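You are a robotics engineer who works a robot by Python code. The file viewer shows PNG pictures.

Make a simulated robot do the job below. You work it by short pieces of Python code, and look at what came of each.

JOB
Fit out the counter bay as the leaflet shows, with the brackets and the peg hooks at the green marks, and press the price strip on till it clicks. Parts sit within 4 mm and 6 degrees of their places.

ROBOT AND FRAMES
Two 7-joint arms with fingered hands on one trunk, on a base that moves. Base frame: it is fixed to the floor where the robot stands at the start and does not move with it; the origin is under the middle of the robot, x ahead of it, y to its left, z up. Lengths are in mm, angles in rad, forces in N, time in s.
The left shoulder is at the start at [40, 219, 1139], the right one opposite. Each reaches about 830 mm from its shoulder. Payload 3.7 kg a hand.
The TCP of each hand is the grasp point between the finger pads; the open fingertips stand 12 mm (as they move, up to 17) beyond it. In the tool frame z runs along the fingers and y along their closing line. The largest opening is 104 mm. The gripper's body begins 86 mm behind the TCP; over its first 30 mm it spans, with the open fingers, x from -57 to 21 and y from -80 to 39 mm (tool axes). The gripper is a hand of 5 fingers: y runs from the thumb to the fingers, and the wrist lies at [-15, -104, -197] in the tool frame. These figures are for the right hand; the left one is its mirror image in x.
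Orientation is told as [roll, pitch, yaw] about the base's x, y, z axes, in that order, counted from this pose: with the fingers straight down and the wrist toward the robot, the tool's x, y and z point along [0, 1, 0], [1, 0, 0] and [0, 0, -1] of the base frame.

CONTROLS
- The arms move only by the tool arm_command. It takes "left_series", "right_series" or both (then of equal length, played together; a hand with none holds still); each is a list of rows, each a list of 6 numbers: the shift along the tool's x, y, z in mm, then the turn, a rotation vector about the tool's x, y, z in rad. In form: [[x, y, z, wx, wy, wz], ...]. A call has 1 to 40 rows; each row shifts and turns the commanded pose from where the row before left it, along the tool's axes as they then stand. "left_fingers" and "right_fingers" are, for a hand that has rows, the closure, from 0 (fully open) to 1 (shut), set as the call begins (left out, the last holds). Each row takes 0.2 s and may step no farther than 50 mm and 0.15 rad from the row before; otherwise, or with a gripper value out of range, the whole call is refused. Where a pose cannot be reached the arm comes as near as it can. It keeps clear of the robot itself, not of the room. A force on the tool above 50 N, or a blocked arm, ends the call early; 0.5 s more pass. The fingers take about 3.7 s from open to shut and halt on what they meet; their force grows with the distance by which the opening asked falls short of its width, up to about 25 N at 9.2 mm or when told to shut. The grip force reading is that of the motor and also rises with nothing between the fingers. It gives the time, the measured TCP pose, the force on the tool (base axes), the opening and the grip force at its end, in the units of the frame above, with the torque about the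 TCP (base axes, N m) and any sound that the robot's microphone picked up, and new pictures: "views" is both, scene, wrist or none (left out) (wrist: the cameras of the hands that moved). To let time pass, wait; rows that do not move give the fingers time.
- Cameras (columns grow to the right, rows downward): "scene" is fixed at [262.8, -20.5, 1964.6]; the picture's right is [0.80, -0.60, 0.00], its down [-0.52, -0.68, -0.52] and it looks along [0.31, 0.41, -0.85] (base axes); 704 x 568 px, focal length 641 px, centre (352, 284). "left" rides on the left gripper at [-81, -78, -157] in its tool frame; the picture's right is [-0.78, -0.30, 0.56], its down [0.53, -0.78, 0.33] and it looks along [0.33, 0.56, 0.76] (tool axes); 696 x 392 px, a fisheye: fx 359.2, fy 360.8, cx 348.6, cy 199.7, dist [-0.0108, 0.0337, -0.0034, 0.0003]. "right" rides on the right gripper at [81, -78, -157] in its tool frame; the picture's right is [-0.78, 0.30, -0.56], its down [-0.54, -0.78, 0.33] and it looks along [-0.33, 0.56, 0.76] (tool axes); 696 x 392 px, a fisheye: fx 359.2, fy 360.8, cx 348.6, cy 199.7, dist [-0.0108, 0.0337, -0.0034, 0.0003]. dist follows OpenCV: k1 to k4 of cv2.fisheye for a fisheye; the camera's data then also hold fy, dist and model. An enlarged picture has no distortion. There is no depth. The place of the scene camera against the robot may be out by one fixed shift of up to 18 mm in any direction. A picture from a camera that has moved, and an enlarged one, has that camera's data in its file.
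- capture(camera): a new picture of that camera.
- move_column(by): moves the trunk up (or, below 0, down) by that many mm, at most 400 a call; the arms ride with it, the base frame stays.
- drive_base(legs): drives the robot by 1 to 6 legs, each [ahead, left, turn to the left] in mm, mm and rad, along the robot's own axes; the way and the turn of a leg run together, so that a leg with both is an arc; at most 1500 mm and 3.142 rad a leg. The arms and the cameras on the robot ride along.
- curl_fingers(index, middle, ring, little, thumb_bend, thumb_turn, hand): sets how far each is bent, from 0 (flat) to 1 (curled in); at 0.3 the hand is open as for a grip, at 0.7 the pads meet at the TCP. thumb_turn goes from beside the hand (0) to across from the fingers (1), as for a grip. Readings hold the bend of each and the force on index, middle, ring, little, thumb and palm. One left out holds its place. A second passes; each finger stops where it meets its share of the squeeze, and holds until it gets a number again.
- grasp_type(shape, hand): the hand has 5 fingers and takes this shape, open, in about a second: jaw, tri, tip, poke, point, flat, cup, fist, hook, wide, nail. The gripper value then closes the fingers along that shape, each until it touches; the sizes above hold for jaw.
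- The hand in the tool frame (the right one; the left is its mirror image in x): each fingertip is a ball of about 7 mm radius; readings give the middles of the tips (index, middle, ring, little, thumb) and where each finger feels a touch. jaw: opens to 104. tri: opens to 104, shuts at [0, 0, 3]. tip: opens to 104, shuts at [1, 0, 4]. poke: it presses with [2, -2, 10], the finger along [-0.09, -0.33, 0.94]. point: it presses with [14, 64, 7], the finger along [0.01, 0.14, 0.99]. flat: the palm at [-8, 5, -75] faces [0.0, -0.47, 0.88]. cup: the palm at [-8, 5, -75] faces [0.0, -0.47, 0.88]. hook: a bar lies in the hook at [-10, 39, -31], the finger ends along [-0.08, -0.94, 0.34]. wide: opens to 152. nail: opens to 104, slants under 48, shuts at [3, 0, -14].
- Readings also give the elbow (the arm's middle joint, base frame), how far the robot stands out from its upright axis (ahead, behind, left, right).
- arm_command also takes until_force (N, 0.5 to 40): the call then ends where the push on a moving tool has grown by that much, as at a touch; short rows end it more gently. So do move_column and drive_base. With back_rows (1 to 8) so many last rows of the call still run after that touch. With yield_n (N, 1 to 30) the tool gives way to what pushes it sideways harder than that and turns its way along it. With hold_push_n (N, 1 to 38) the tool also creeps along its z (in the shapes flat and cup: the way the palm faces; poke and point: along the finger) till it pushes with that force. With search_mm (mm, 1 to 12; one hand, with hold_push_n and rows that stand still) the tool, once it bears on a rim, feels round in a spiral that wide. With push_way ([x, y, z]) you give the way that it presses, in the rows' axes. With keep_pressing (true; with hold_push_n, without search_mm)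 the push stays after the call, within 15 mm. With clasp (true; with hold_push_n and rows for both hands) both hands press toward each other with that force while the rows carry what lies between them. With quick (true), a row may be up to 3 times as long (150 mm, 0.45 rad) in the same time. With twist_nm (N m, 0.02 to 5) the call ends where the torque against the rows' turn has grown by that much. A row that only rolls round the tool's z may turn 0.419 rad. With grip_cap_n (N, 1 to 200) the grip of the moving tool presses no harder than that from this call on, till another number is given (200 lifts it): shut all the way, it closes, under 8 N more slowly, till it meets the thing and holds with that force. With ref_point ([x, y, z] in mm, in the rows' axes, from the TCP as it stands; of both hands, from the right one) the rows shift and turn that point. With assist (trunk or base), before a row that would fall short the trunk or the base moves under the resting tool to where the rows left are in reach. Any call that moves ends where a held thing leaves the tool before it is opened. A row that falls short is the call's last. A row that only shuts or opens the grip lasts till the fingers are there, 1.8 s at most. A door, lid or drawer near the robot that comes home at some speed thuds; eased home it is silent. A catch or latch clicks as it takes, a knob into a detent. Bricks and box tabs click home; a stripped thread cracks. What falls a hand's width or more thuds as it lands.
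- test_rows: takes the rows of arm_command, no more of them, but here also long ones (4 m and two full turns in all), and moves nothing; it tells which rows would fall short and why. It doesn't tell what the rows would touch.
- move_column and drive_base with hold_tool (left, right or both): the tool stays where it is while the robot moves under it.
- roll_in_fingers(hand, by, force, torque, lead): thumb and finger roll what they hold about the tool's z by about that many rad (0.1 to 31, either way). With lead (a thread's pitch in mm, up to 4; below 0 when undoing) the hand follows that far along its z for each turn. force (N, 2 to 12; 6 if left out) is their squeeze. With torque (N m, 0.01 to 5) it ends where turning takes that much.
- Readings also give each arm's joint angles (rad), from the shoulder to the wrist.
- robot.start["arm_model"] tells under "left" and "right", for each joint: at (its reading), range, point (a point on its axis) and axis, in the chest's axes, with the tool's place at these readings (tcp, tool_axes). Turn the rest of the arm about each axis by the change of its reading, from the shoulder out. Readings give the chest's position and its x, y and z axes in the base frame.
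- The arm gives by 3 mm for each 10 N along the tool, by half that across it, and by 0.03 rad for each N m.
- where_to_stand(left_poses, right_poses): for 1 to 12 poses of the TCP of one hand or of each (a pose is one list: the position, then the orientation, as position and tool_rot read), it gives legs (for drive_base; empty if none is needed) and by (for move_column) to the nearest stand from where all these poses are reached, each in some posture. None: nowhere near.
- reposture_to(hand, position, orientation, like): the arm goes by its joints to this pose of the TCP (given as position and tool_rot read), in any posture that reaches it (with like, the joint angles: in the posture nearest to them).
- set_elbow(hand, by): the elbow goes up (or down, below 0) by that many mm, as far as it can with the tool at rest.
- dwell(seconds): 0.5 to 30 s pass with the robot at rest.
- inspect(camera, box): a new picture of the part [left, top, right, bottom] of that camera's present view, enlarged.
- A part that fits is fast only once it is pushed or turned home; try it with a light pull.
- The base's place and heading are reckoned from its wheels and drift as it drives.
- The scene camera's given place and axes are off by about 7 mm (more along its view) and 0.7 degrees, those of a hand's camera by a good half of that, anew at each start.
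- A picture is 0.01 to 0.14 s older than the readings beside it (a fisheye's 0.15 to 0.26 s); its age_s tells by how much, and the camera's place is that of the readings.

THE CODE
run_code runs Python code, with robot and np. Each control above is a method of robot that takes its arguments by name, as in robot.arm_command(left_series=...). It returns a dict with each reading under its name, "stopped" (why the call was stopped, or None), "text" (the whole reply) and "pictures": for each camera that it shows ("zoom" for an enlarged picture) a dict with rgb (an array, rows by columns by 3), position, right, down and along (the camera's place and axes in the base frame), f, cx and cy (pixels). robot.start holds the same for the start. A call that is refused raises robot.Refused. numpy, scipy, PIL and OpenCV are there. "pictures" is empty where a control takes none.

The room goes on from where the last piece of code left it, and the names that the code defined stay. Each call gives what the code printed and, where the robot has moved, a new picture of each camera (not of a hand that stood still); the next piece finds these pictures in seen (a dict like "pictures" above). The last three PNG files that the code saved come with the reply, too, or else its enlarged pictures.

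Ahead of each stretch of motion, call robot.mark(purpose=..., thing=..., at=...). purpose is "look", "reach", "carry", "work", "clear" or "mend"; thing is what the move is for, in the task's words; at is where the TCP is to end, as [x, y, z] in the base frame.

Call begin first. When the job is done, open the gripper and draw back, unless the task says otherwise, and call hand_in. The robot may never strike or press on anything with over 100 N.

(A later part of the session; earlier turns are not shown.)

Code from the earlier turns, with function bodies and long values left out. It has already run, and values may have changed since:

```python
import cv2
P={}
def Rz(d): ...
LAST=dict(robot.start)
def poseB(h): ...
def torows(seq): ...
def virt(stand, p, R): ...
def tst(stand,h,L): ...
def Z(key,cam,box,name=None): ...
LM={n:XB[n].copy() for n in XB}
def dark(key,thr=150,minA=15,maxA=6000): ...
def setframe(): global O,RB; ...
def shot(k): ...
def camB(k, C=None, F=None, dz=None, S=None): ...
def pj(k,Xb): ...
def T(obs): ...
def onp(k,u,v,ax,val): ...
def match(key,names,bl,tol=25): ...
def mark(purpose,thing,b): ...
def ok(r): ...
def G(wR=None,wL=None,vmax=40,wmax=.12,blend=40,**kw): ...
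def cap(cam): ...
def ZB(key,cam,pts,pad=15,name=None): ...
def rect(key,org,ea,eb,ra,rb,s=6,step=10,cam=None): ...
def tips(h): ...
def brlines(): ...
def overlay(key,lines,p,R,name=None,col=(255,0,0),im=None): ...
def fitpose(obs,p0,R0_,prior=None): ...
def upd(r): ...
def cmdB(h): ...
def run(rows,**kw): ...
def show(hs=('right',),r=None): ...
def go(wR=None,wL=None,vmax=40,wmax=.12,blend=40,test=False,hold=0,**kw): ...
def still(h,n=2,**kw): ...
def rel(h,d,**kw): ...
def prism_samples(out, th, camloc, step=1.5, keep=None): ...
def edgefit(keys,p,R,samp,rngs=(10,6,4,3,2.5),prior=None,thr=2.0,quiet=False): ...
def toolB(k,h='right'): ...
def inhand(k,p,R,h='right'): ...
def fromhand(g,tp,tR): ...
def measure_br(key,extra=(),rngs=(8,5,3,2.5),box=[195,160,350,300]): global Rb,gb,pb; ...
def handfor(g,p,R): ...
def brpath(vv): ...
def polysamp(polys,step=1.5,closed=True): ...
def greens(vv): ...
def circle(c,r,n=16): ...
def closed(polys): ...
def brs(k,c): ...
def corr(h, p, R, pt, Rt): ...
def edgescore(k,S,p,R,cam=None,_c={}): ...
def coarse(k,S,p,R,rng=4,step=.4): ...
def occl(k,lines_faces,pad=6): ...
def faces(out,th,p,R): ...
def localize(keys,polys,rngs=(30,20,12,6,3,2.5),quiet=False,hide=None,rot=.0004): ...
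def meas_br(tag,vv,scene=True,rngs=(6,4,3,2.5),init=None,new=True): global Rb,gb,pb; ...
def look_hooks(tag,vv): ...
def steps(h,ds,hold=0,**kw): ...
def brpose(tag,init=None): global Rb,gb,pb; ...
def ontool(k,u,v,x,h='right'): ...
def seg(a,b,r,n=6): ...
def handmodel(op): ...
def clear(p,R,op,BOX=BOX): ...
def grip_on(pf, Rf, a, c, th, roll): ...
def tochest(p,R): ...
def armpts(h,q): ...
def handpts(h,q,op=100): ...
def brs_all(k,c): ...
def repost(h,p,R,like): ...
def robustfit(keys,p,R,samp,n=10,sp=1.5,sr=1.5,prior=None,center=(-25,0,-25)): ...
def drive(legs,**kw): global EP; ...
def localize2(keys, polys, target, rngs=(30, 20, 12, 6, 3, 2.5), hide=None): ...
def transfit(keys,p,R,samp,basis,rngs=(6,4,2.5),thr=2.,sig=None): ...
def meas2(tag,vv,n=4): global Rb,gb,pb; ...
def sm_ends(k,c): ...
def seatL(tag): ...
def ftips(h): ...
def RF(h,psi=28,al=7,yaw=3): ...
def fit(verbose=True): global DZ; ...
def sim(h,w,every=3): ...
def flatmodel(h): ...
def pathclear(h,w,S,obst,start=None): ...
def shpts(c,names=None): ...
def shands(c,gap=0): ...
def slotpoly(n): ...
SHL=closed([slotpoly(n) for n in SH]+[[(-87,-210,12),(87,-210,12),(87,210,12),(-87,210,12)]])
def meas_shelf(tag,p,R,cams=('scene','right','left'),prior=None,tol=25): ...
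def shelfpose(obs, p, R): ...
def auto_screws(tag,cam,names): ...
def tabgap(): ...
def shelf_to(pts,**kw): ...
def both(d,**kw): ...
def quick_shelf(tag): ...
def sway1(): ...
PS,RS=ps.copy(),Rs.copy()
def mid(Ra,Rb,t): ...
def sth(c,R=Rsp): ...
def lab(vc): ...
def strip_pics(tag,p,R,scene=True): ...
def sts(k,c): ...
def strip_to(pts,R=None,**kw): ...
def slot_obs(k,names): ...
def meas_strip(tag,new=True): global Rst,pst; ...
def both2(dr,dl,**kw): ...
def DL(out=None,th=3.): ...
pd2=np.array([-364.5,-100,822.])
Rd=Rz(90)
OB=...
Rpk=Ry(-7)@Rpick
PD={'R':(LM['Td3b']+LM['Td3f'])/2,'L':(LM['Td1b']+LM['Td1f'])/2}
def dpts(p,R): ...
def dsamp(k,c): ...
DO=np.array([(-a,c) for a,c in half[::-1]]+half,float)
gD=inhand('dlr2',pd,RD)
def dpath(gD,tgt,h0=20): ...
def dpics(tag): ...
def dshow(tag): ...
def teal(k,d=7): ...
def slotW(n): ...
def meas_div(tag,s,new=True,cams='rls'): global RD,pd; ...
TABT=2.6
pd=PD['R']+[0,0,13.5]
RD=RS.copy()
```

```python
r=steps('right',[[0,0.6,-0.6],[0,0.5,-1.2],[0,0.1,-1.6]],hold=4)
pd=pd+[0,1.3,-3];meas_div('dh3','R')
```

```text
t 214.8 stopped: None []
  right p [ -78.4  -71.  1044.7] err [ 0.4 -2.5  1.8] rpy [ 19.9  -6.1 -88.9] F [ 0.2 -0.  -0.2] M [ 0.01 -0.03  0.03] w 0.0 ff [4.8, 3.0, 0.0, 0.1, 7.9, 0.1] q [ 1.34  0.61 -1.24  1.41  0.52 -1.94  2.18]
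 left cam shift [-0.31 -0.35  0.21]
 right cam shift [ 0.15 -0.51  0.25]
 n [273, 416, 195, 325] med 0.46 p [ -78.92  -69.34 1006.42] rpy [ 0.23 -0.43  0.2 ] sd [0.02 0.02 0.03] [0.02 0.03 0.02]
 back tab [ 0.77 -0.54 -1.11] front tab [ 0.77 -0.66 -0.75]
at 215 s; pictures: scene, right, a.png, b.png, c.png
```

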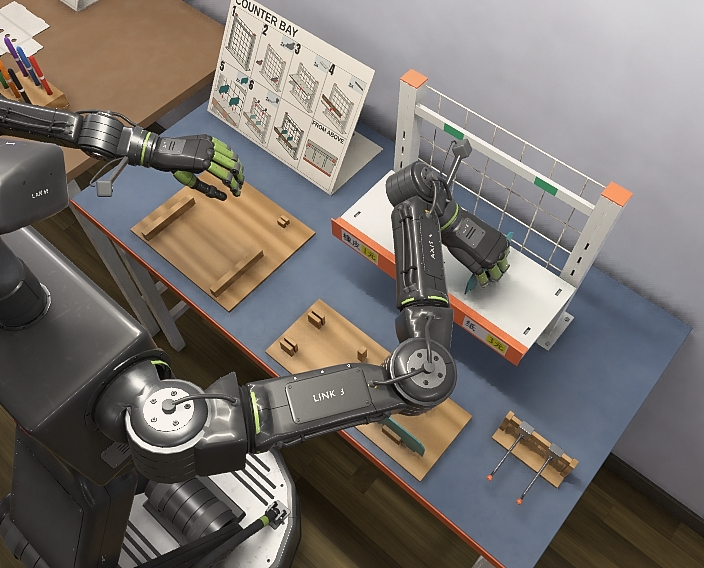

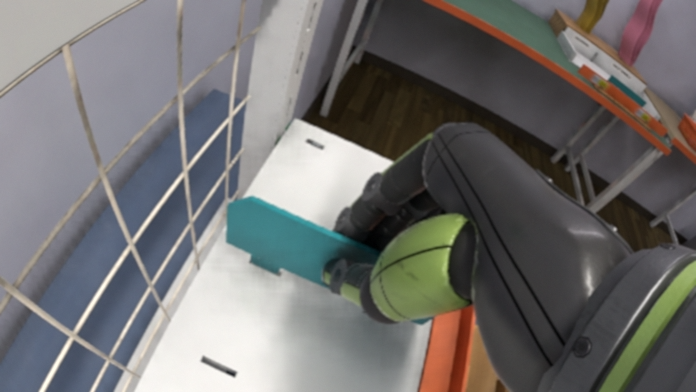

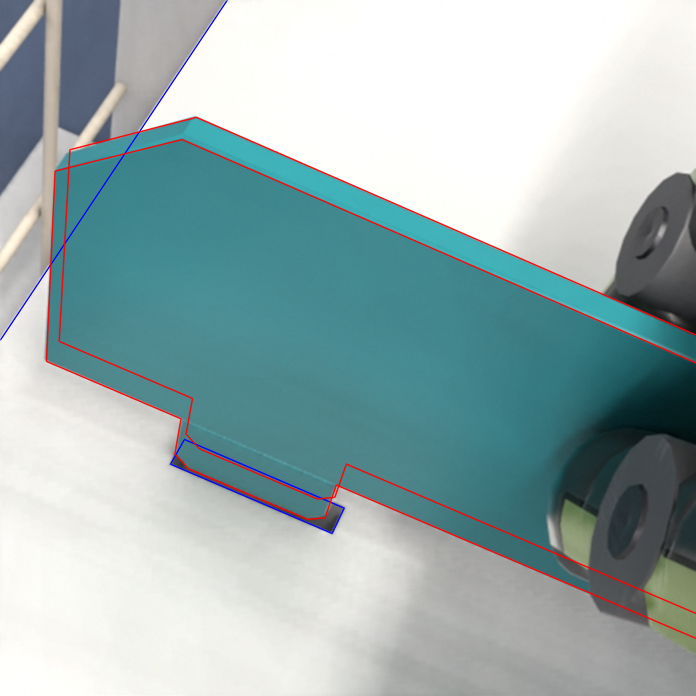

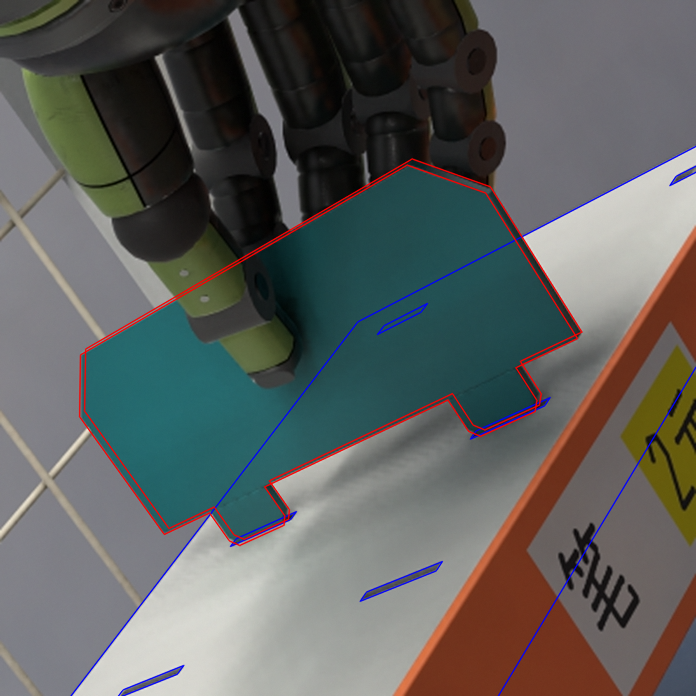

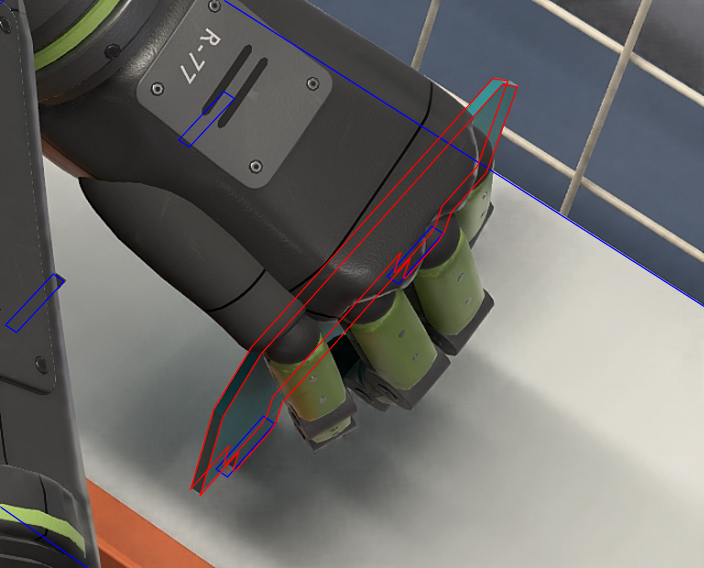

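```python
r=steps('right',[[-.5,0.4,-1.5],[-.1,0.1,-2.5],[0,0,-2.5],[0,0,-2.5],[0,0,-2],[0,0,-1.5],[0,0,-1.2]],hold=3,until_force=4)
pd=PD['R']+[0,0,0.5];RD=RS.copy();dpics('dh4');dshow('dh4')
```

```text
t 216.9 stopped: stopped in row 8 (right hand): the force on the tool changed by as much as was asked; the commanded pose now lies on the row's line, as far along as the tool got ["stopped in row 8 (right hand): the force on the tool changed by as much as was asked; the commanded pose now lies on the row's line, as far along as the tool got"]
  right p [ -79.4  -69.6 1032.5] err [0. 0. 0.] rpy [ 19.9  -6.1 -88.9] F [ 0.5 -0.7  0.3] M [-0.02  0.    0.02] w 0.0 ff [4.9, 3.5, 0.0, 0.0, 8.2, 0.0] q [ 1.31  0.61 -1.24  1.42  0.51 -1.93  2.2 ]
at 217 s; pictures: scene, right, a.png, b.png, c.png
```

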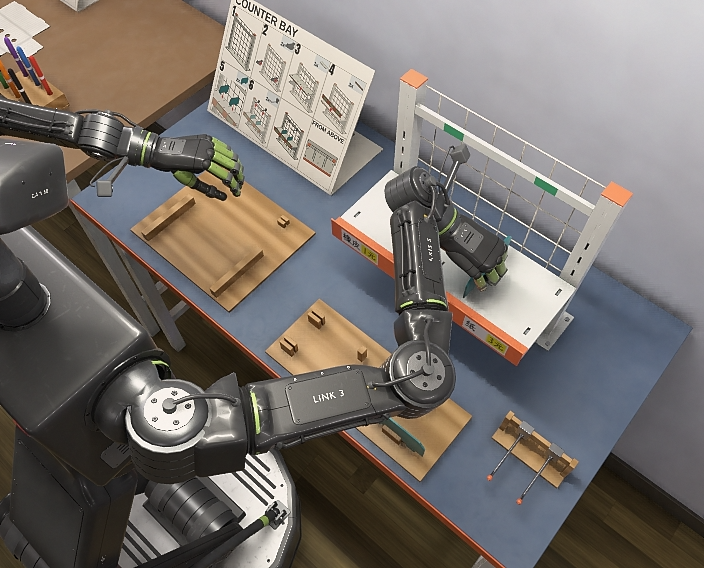

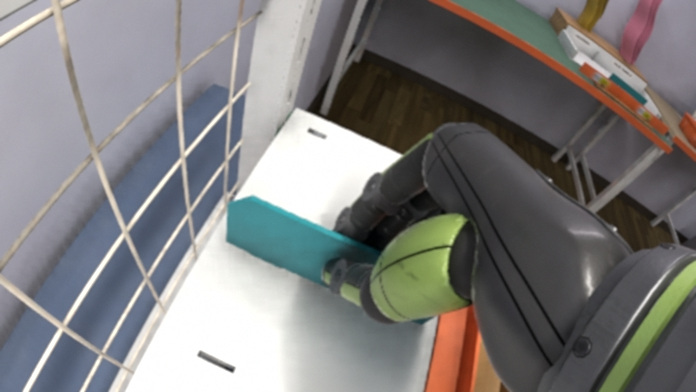

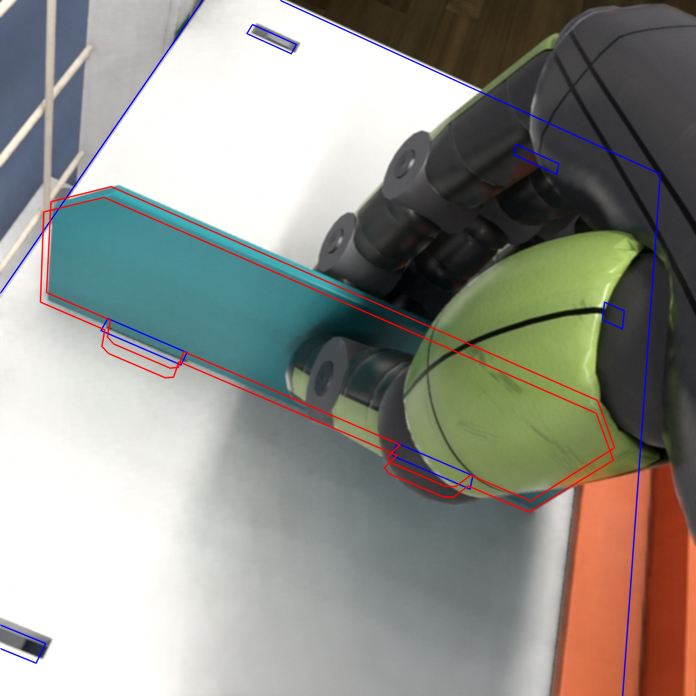

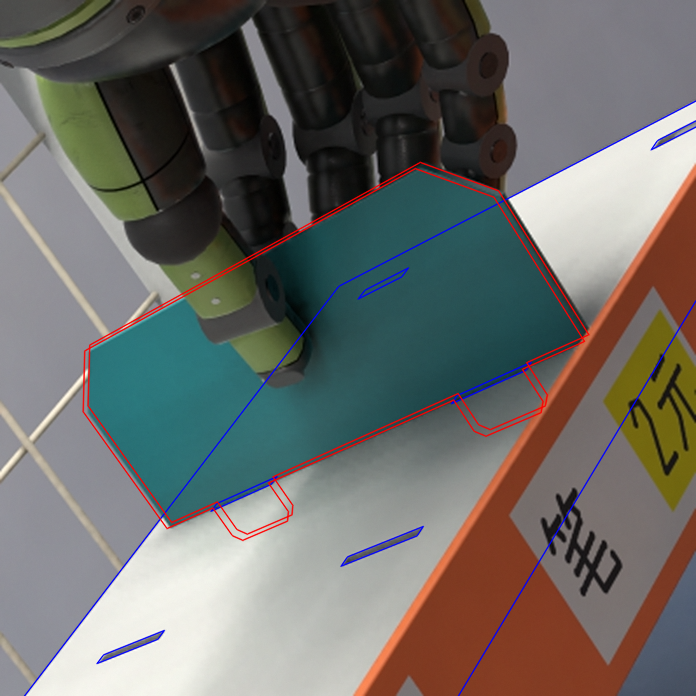

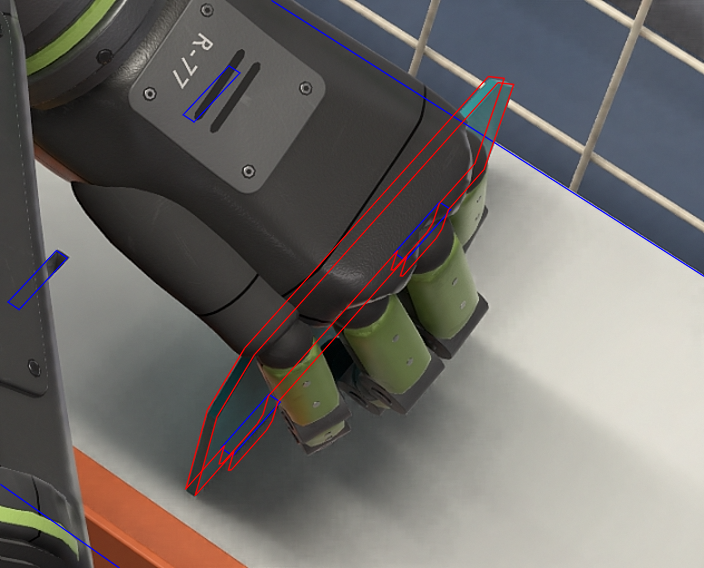

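```python
pr,Rr=cmdB('right')
g2=pd2+[0.5,1,37];hov2=g2+[0,-12,50]
w=[(pr+[-14,0,52],Rr),([-200,-85,1085],mid(Rr,Rpk,.3)),([-315,-112,1010],mid(Rr,Rpk,.75)),(hov2,Rpk),(g2,Rpk)]
OB['dR']=(PD['R']+[-67,-1.5,0],PD['R']+[67,1.5,55])
go(w,blend=30,test=2);sim('right',w);print(pathclear('right',w,np.vstack(list(handmodel(20).values())),OB))
```

```text
19 rows: ['every row is in reach']
right 0 [ -79.  -70. 1032.] [ 1.31  0.6  -1.24  1.41  0.51 -1.93  2.2 ] 0.0 elbow [-388. -134. 1165.]
right 3 [-102.  -71. 1083.] [ 1.41  0.67 -1.26  1.55  0.6  -2.01  2.18] 0.0 elbow [-395. -154. 1193.]
right 6 [-179.  -82. 1085.] [ 1.35  1.02 -1.22  2.04  0.69 -1.87  2.06] 0.0 elbow [-473. -230. 1195.]
right 9 [-241.  -95. 1058.] [ 1.24  1.38 -1.23  2.32  0.73 -1.47  1.88] 0.0 elbow [-577. -279. 1210.]
right 12 [-297. -108. 1021.] [ 1.14  1.74 -1.35  2.4   0.71 -0.88  1.62] 0.0 elbow [-681. -287. 1246.]
right 15 [-345. -111.  949.] [ 1.    1.85 -1.58  2.29  0.55 -0.32  1.39] 0.0 elbow [-709. -282. 1264.]
right 18 [-364. -101.  868.] [ 1.44  1.74 -2.23  2.13  0.08 -0.15  1.6 ] 0.0 elbow [-691. -286. 1221.]
right 19 [-364.  -99.  859.] [ 1.56  1.73 -2.37  2.12 -0.01 -0.16  1.68] 0.0 elbow [-688. -286. 1214.]
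{'strip': 47, 'shelf': 21, 'rail': 35, 'grid': 55, 'd2': 7, 'dR': 7}
at 217 s; pictures: scene
```

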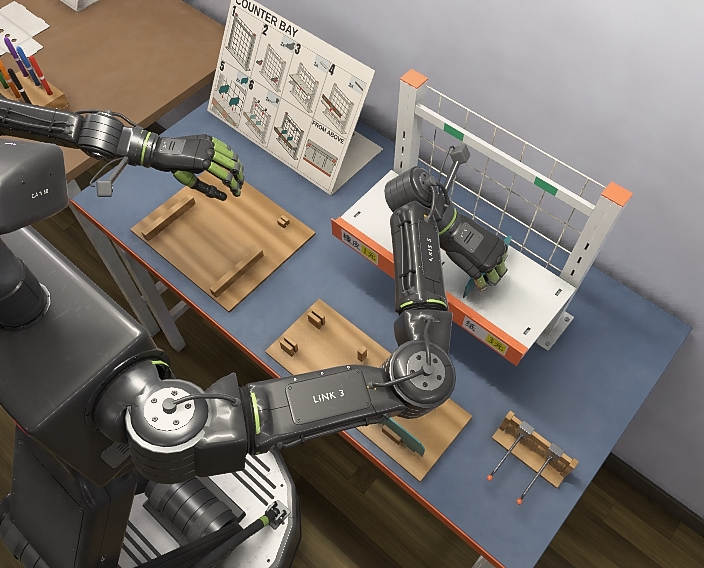

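```python
mark('clear','divider',w[0][0])
r=still('right',2,right_fingers=0.8);tips('right')
mark('reach','divider',g2)
r=G(w[:-1],blend=30,hold=2)
ZB('l_d2','left',[pd2+[30,70,55],pd2+[30,-70,115],pd2+[-30,70,-12],pd2+[-30,-70,55]],5,'-');overlay('l_d2',DL(),pd2,Rd,'a.png')
ZB('s_dR','scene',dpts(PD['R'],RS),10,'-');overlay('s_dR',DL(),PD['R'],RS,'b.png');
```

```text
t 218.3 stopped: None []
  right p [ -79.2  -69.6 1032. ] err [ 0.2  0.1 -0.5] rpy [ 19.9  -6.1 -88.9] F [-0.3 -0.1  0.5] M [ 0.02 -0.01 -0.02] w 20.9 ff [0.1, 0.0, 0.0, 0.2, 0.0, 0.0] q [ 1.31  0.61 -1.24  1.42  0.51 -1.93  2.2 ]
right [[6.2, 17.1, 3.5], [-11.7, 18.9, 4.5], [-27.0, 17.5, 0.6], [-43.9, 21.7, -12.0], [-0.2, -19.0, 2.7]] [0.62, 0.62, 0.62, 0.62, 0.61, 1.0] 0.0 {}
t 222.5 stopped: None []
  right p [-365.7 -111.1  908. ] err [-1.7 -0.1 -1. ] rpy [20. -7.  0.] F [ 0.1  0.4 -0.2] M [-0.   -0.02  0.01] w 20.9 ff [0.0, 0.0, 0.0, 0.1, 0.0, 0.0] q [ 0.9   1.81 -1.64  2.19  0.35 -0.11  1.43]
at 223 s; pictures: scene, right, a.png, b.png
```

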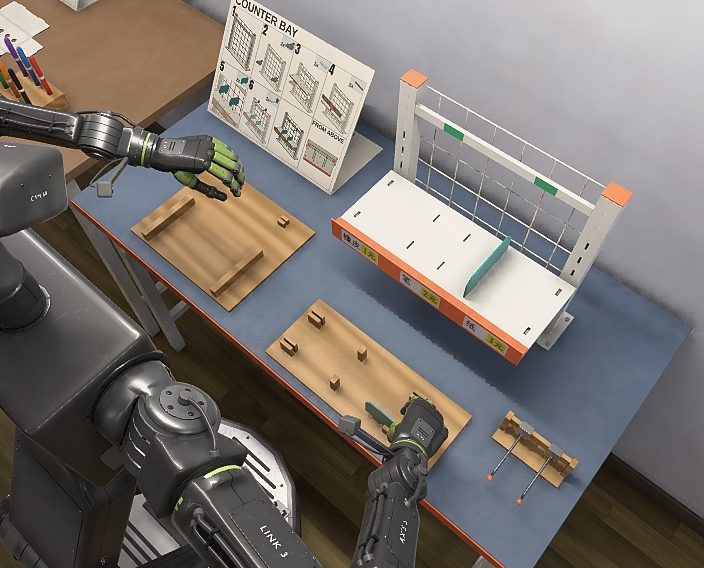

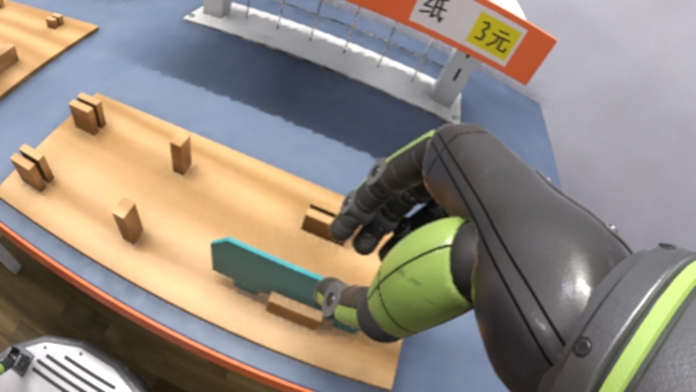

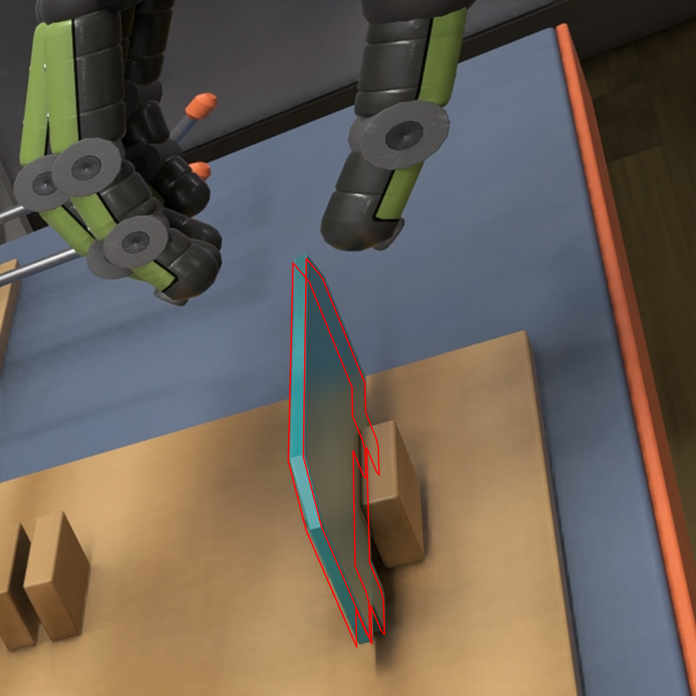

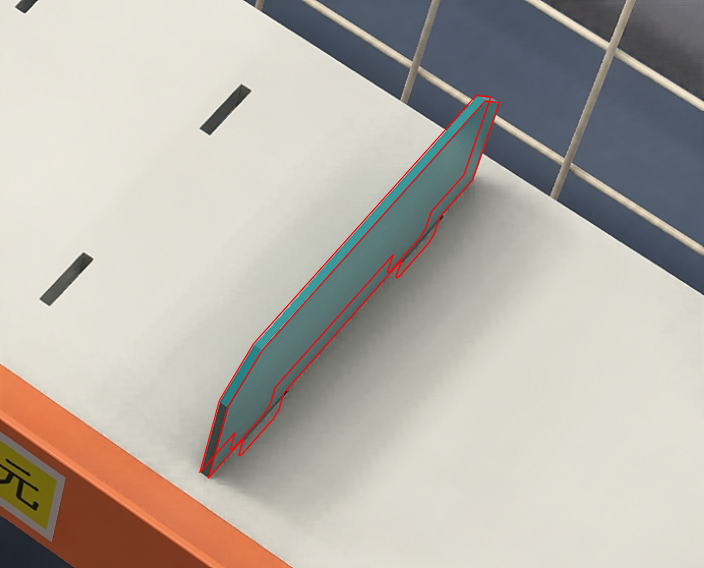

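```python
r=G([(g2,Rpk)],vmax=16,hold=1,right_fingers=0.87)
r=still('right',5,right_fingers=1.0,grip_cap_n=10)
r=upd(robot.curl_fingers(hand='right',ring=0.57,little=0.57));show(['right'],r);tips('right')
ff=LAST['right_finger forces']
if ff[0]>1.5 and ff[1]>1 and ff[4]>5 and ff[2]<.6:
    mark('carry','divider',PD['L']+[0,0,38])
    r=rel('right',np.array([0,0,30.]),vmax=7,hold=2,until_force=6)
    pd=pd2+[0,0,30];RD=Rz(90)
    for c in ['right','left','scene']: ZB('dm'+c[0],c,dpts(pd,RD),8,'-')
    ZB('dmr2','right',[pd+RD@[a,0,c] for a,c in [(70,57),(70,-14),(5,57),(5,-14)]],4,'-')
    pd,RD=edgefit(['dmr2','dml'],pd+[0.5,0,1],RD,dsamp,rngs=(12,8,5,3,2.5))
    for c,n in zip('rls','abc'): overlay('dm'+c,DL(),pd,RD,n+'.png')
    gD2=inhand('dmr2',pd,RD);print(gD2[0].round(1),gD[0].round(1))
```

```text
t 224.3 stopped: None []
  right p [-364.9  -99.   858.8] err [-0.9  0.  -0.2] rpy [20. -7.  0.] F [ 0.9  0.2 -0.2] M [-0.02  0.    0.  ] w 12.2 ff [0.1, 0.1, 0.0, 0.0, 0.0, 0.0] q [ 1.5   1.72 -2.32  2.12 -0.08 -0.16  1.76]
t 226.3 stopped: None []
  right p [-364.6  -98.9  858.7] err [-0.6  0.1 -0.3] rpy [19.9 -7.   0.2] F [ 0.9 -0.2  0.4] M [-0.02 -0.02  0.1 ] w 0.2 ff [5.2, 3.4, 1.9, 1.6, 10.0, 0.0] q [ 1.5   1.72 -2.32  2.11 -0.08 -0.16  1.76]
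t 227.2 stopped: None []
  right p [-365.2  -98.8  858.7] err [-1.2  0.2 -0.3] rpy [20.  -6.9 -0.1] F [ 0.6 -0.3 -0. ] M [-0.02 -0.03  0.  ] w 0.2 ff [5.6, 4.1, 0.0, 0.0, 9.4, 0.0] q [ 1.5   1.72 -2.32  2.12 -0.08 -0.16  1.76]
right [[7.5, 6.1, 3.8], [-11.0, 6.3, 3.7], [-26.3, 11.5, -0.1], [-42.8, 13.0, -10.9], [0.3, -6.5, 2.7]] [0.7, 0.7, 0.67, 0.66, 0.7, 1.0] 9.4 {'right_touch': [[8.0, 2.2, 3.2], [-10.4, 0.6, 3.8], None, None, [-0.2, -1.2, 3.7]]}
t 229.3 stopped: None []
  right p [-363.4  -99.9  888.9] err [ 0.6 -0.9 -0.1] rpy [20.  -6.9 -0.1] F [-0.5 -0.5  0.2] M [-0.01  0.01  0.01] w 0.2 ff [5.5, 3.8, 0.0, 0.1, 9.5, 0.1] q [ 1.16  1.76 -1.92  2.18  0.22 -0.16  1.52]
 n [179, 523] med 0.27 p [-363.91  -99.46  853.88] rpy [-1.54 -1.01 89.67] sd [0.02 0.03 0.05] [0.06 0.02 0.02]
[-11.5  -4.7  32.7] [-11.6  -2.8  33.9]
at 229 s; pictures: scene, right, a.png, b.png, c.png
```

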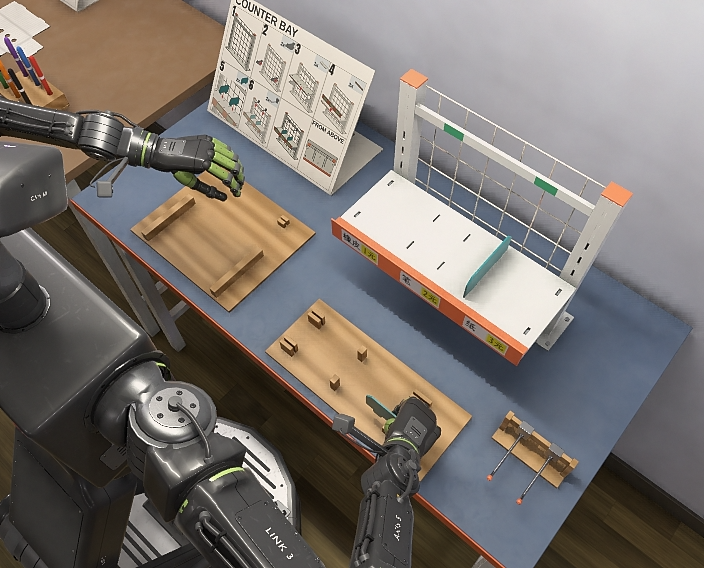

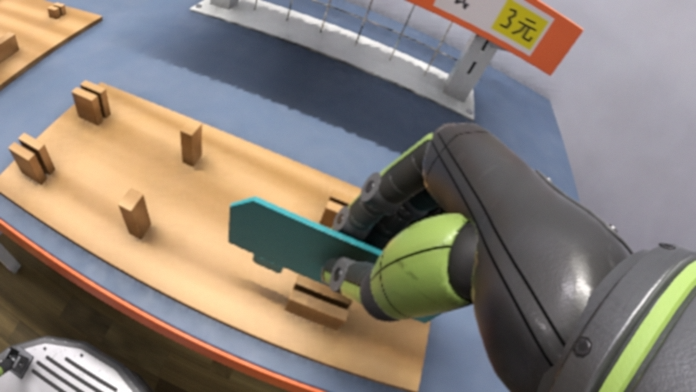

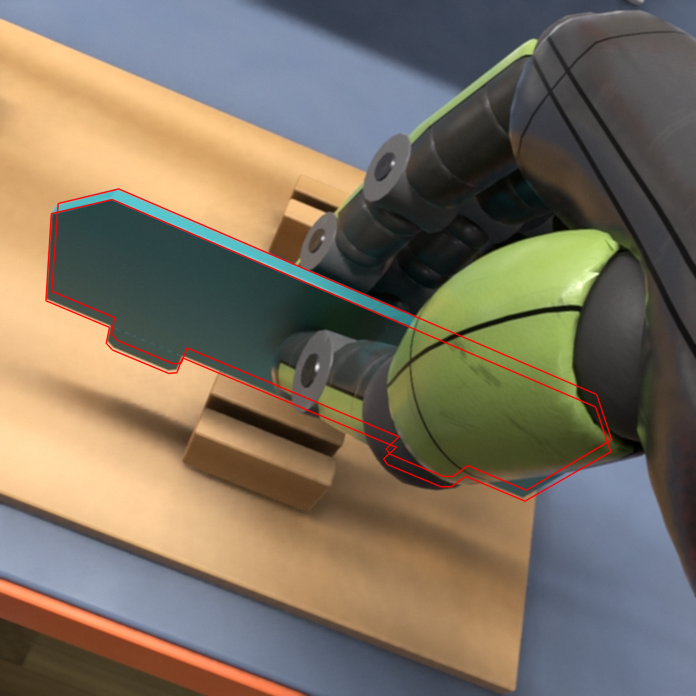

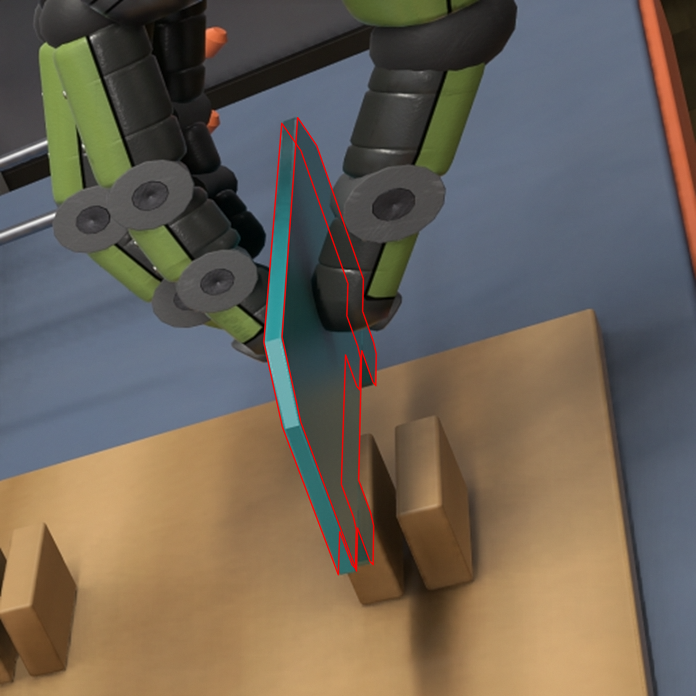

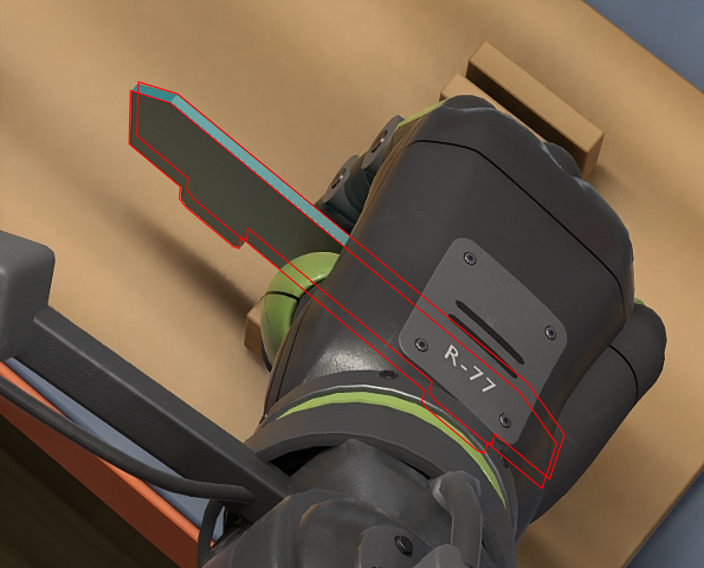

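```python
def partpts(g):
    S=polysamp([np.c_[DO[:,0],0*DO[:,0],DO[:,1]]],step=4)[:,:3];return np.c_[S@g[1].T+g[0],np.full(len(S),1.5)]
OB.pop('d2',None)
ph,Rh=handfor(gD2,PD['L']+[0,0,20],RS);pc,Rc=cmdB('right')
w=[([-345,-92,935],mid(Rc,Rh,.08)),([-272,-30,1075],mid(Rc,Rh,.42)),([-185,40,1096],mid(Rc,Rh,.68)),(ph+[-12,-2,34],mid(Rc,Rh,.96)),(ph,Rh)]
go(w,vmax=28,wmax=.085,test=2);sim('right',w)
lp,lR=poseB('left');LH=np.vstack(list(handmodel(20).values()))*[-1,1,1,1];LQ=LH[:,:3]@lR.T+lp
OB['lefthand']=((LQ-LH[:,3:]).min(0),(LQ+LH[:,3:]).max(0));print(OB['lefthand'])
print(pathclear('right',w,partpts(gD2),OB),pathclear('right',w,np.vstack(list(handmodel(3).values())),OB))
```

```text
22 rows: ['every row is in reach']
right 0 [-364.  -99.  889.] [ 1.16  1.76 -1.92  2.19  0.22 -0.18  1.52] 0.0 elbow [-694. -289. 1236.]
right 3 [-339.  -87.  946.] [ 1.15  1.78 -1.7   2.35  0.47 -0.46  1.48] 0.0 elbow [-698. -288. 1243.]
right 6 [-292.  -47. 1036.] [ 1.36  1.53 -1.47  2.5   0.69 -1.19  1.77] 0.0 elbow [-621. -290. 1221.]
right 9 [-231.    3. 1085.] [ 1.51  1.02 -1.4   2.32  0.8  -1.78  2.11] 0.0 elbow [-472. -234. 1220.]
right 12 [-158.   48. 1093.] [ 1.57  0.62 -1.46  1.89  0.83 -2.01  2.34] 0.0 elbow [-385. -141. 1229.]
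right 15 [ -91.   68. 1077.] [ 1.61  0.33 -1.56  1.35  0.87 -2.    2.46] 0.0 elbow [-348.  -56. 1238.]
right 17 [ -80.   70. 1050.] [ 1.56  0.27 -1.58  1.24  0.85 -1.97  2.49] 0.0 elbow [-344.  -40. 1224.]
(array([-472.174,  324.673, 1063.066]), array([-243.047,  564.621, 1227.154]))
{'strip': 25, 'shelf': 5, 'grid': 33} {'strip': 53, 'shelf': 38, 'rail': 40, 'grid': 54, 'upL': 33}
at 229 s; pictures: scene
```

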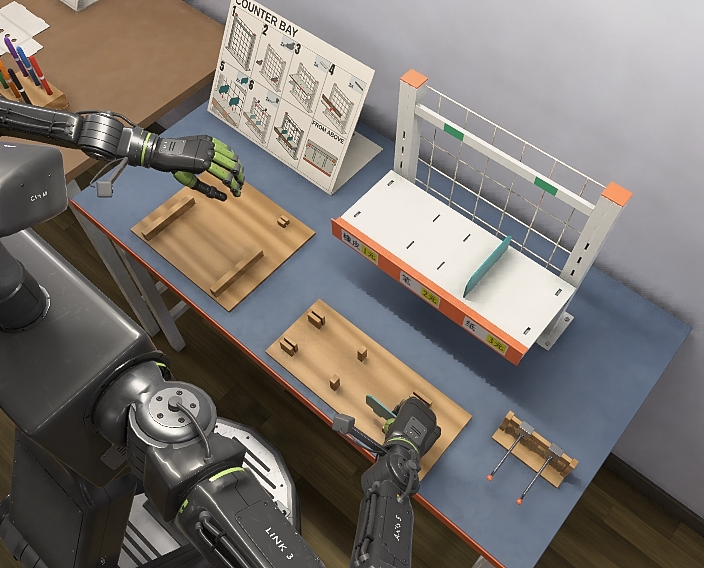

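```python
w=[([-342,-97,935],mid(Rc,Rh,.07)),([-266,-48,1075],mid(Rc,Rh,.38)),([-185,32,1096],mid(Rc,Rh,.65)),(ph+[-12,-2,32],mid(Rc,Rh,.95)),(ph,Rh)]
c=pathclear('right',w,partpts(gD2),OB);print(c);assert c['strip']>18
r=G(w,vmax=28,wmax=.085,hold=4)
pd,RD=fromhand(gD2,*poseB('right'));pd=pd+[-1,1,-1]
meas_div('di','L')
```

```text
{'strip': 24, 'shelf': 5, 'grid': 33}
t 235.6 stopped: None []
  right p [ -80.1   69.5 1048.6] err [ 0.  -0.4 -1.7] rpy [ 19.7  -5.5 -89.4] F [-0.2 -0.  -0.3] M [-0.01 -0.04  0.02] w 0.2 ff [5.6, 3.7, 0.0, 0.0, 9.5, 0.0] q [ 1.66  0.29 -1.76  1.27  1.01 -1.88  2.57]
 left cam shift [-0.71  0.04 -1.55]
 right cam shift [-0.98  1.08 -0.55]
 n [259, 432, 136, 314] med 0.29 p [ -82.62   70.2  1013.71] rpy [-0.06 -0.64  0.28] sd [0.02 0.02 0.03] [0.02 0.03 0.02]
 back tab [-2.51 -1.    6.39] front tab [-2.51 -1.23  6.46]
at 236 s; pictures: scene, right, a.png, b.png, c.png
```

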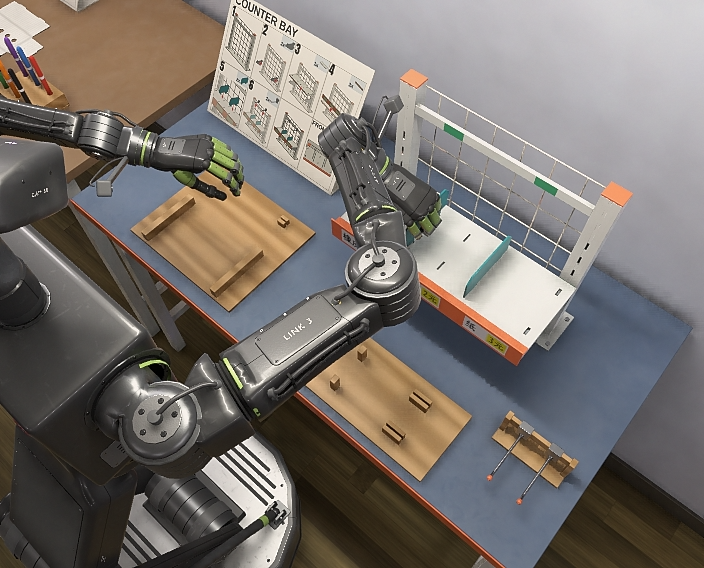

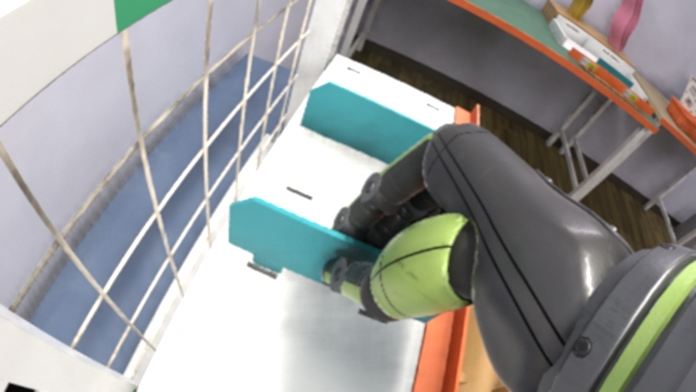

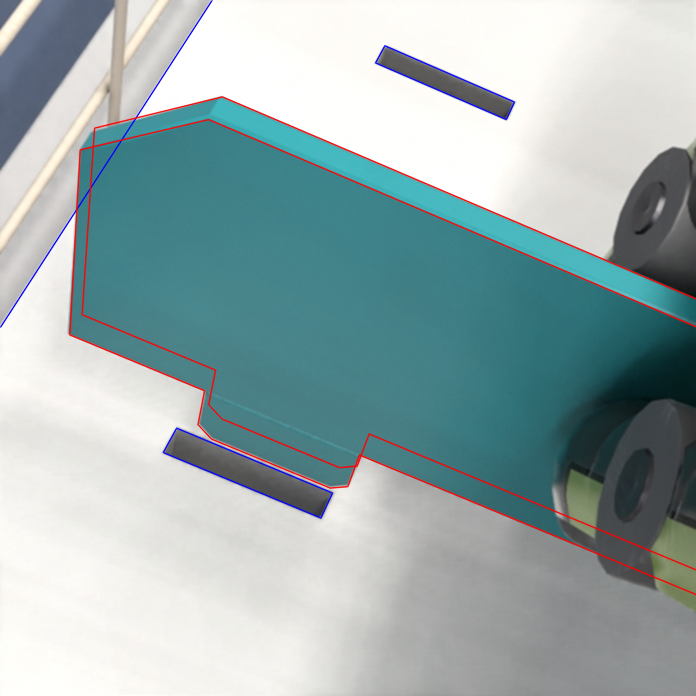

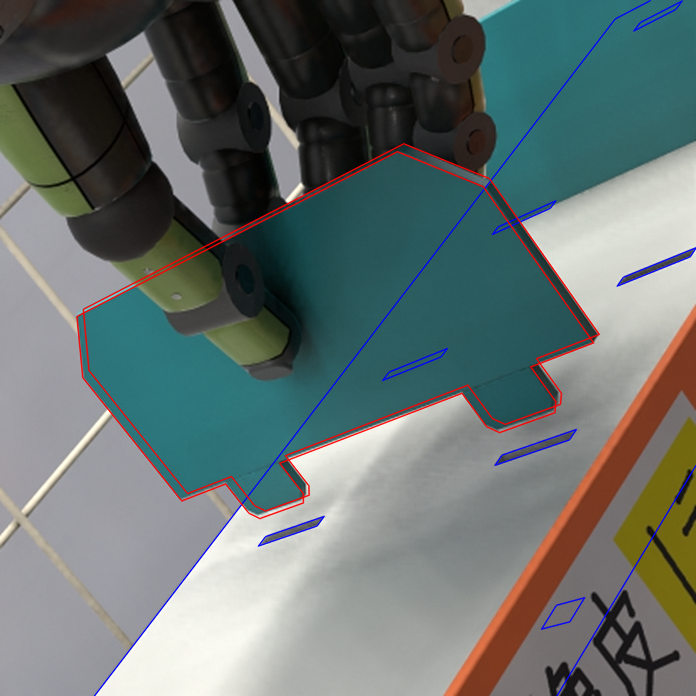

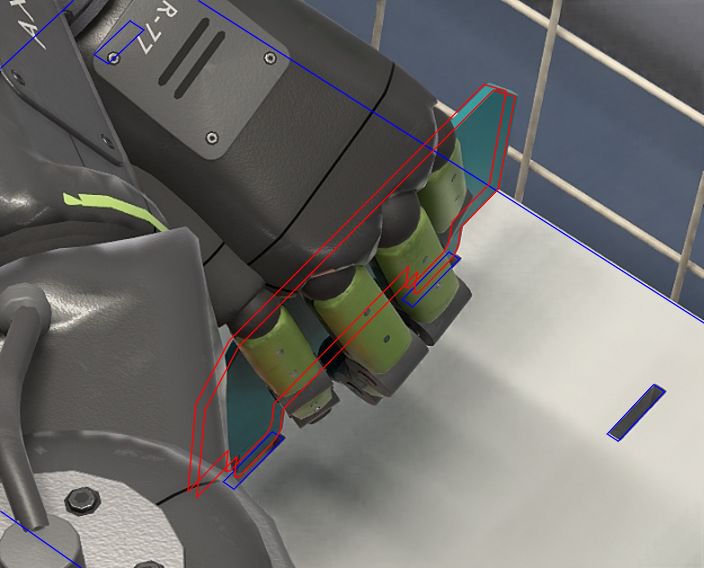

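```python
pd=pd+[0,0.6,1.6];meas_div('di','L',new=False)
```

```text
left cam shift [-0.73  0.04 -1.55]
 right cam shift [-0.98  1.08 -0.55]
 n [260, 441, 137, 312] med 0.41 p [ -82.62   70.19 1013.71] rpy [-0.06 -0.63  0.28] sd [0.02 0.02 0.03] [0.02 0.03 0.02]
 back tab [-2.51 -1.    6.38] front tab [-2.51 -1.23  6.46]
at 236 s; pictures: a.png, b.png, c.png
```

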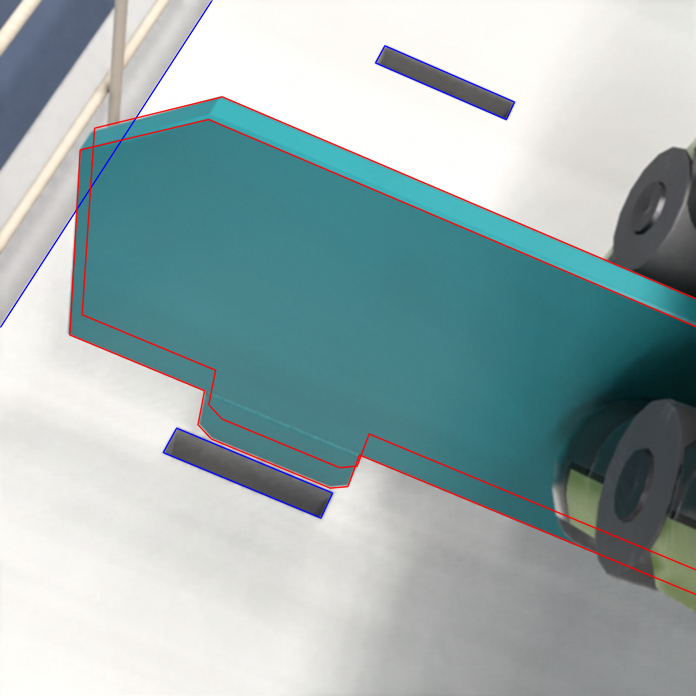

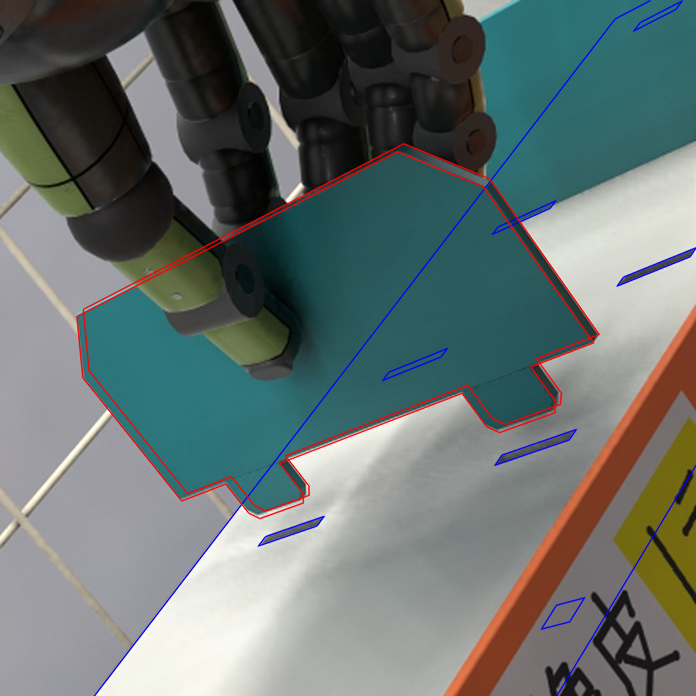

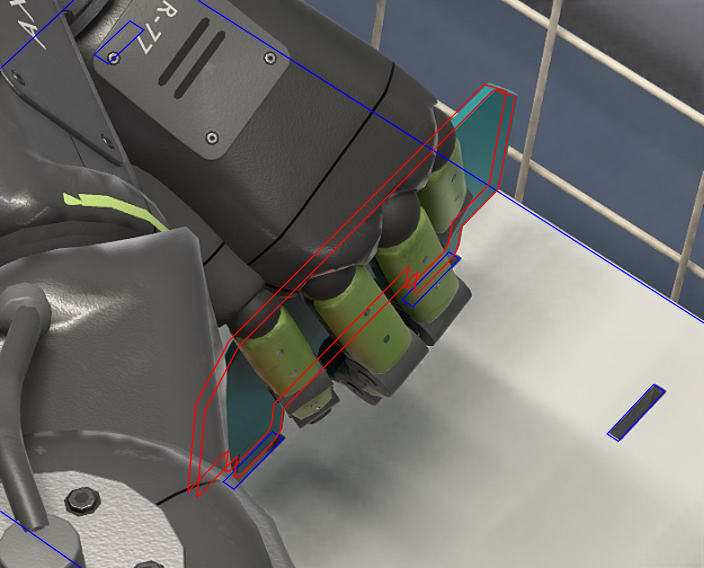

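```python
r=steps('right',[[0.9,0.35,-1.2],[1.0,0.35,-2.6],[0.3,0.1,-2.0]],hold=4)
pd=pd+[2.3,1.0,-5];meas_div('di2','L')
```

```text
t 237.1 stopped: None []
  right p [ -79.9   69.6 1044.8] err [-2.  -1.1  0.3] rpy [ 19.7  -5.5 -89.7] F [ 0.   0.3 -0.4] M [ 0.02  0.01 -0.01] w 0.2 ff [5.6, 3.7, 0.1, 0.1, 9.3, 0.0] q [ 1.66  0.28 -1.76  1.26  1.01 -1.87  2.57]
 left cam shift [-0.9  -0.12 -1.55]
 right cam shift [-1.67  1.01 -0.58]
 n [266, 443, 174, 312] med 0.46 p [ -81.27   70.43 1007.5 ] rpy [-0.06 -0.73  0.36] sd [0.02 0.02 0.03] [0.02 0.03 0.02]
 back tab [-1.21 -0.72  0.23] front tab [-1.21 -1.05  0.16]
at 237 s; pictures: scene, right, a.png, b.png, c.png
```

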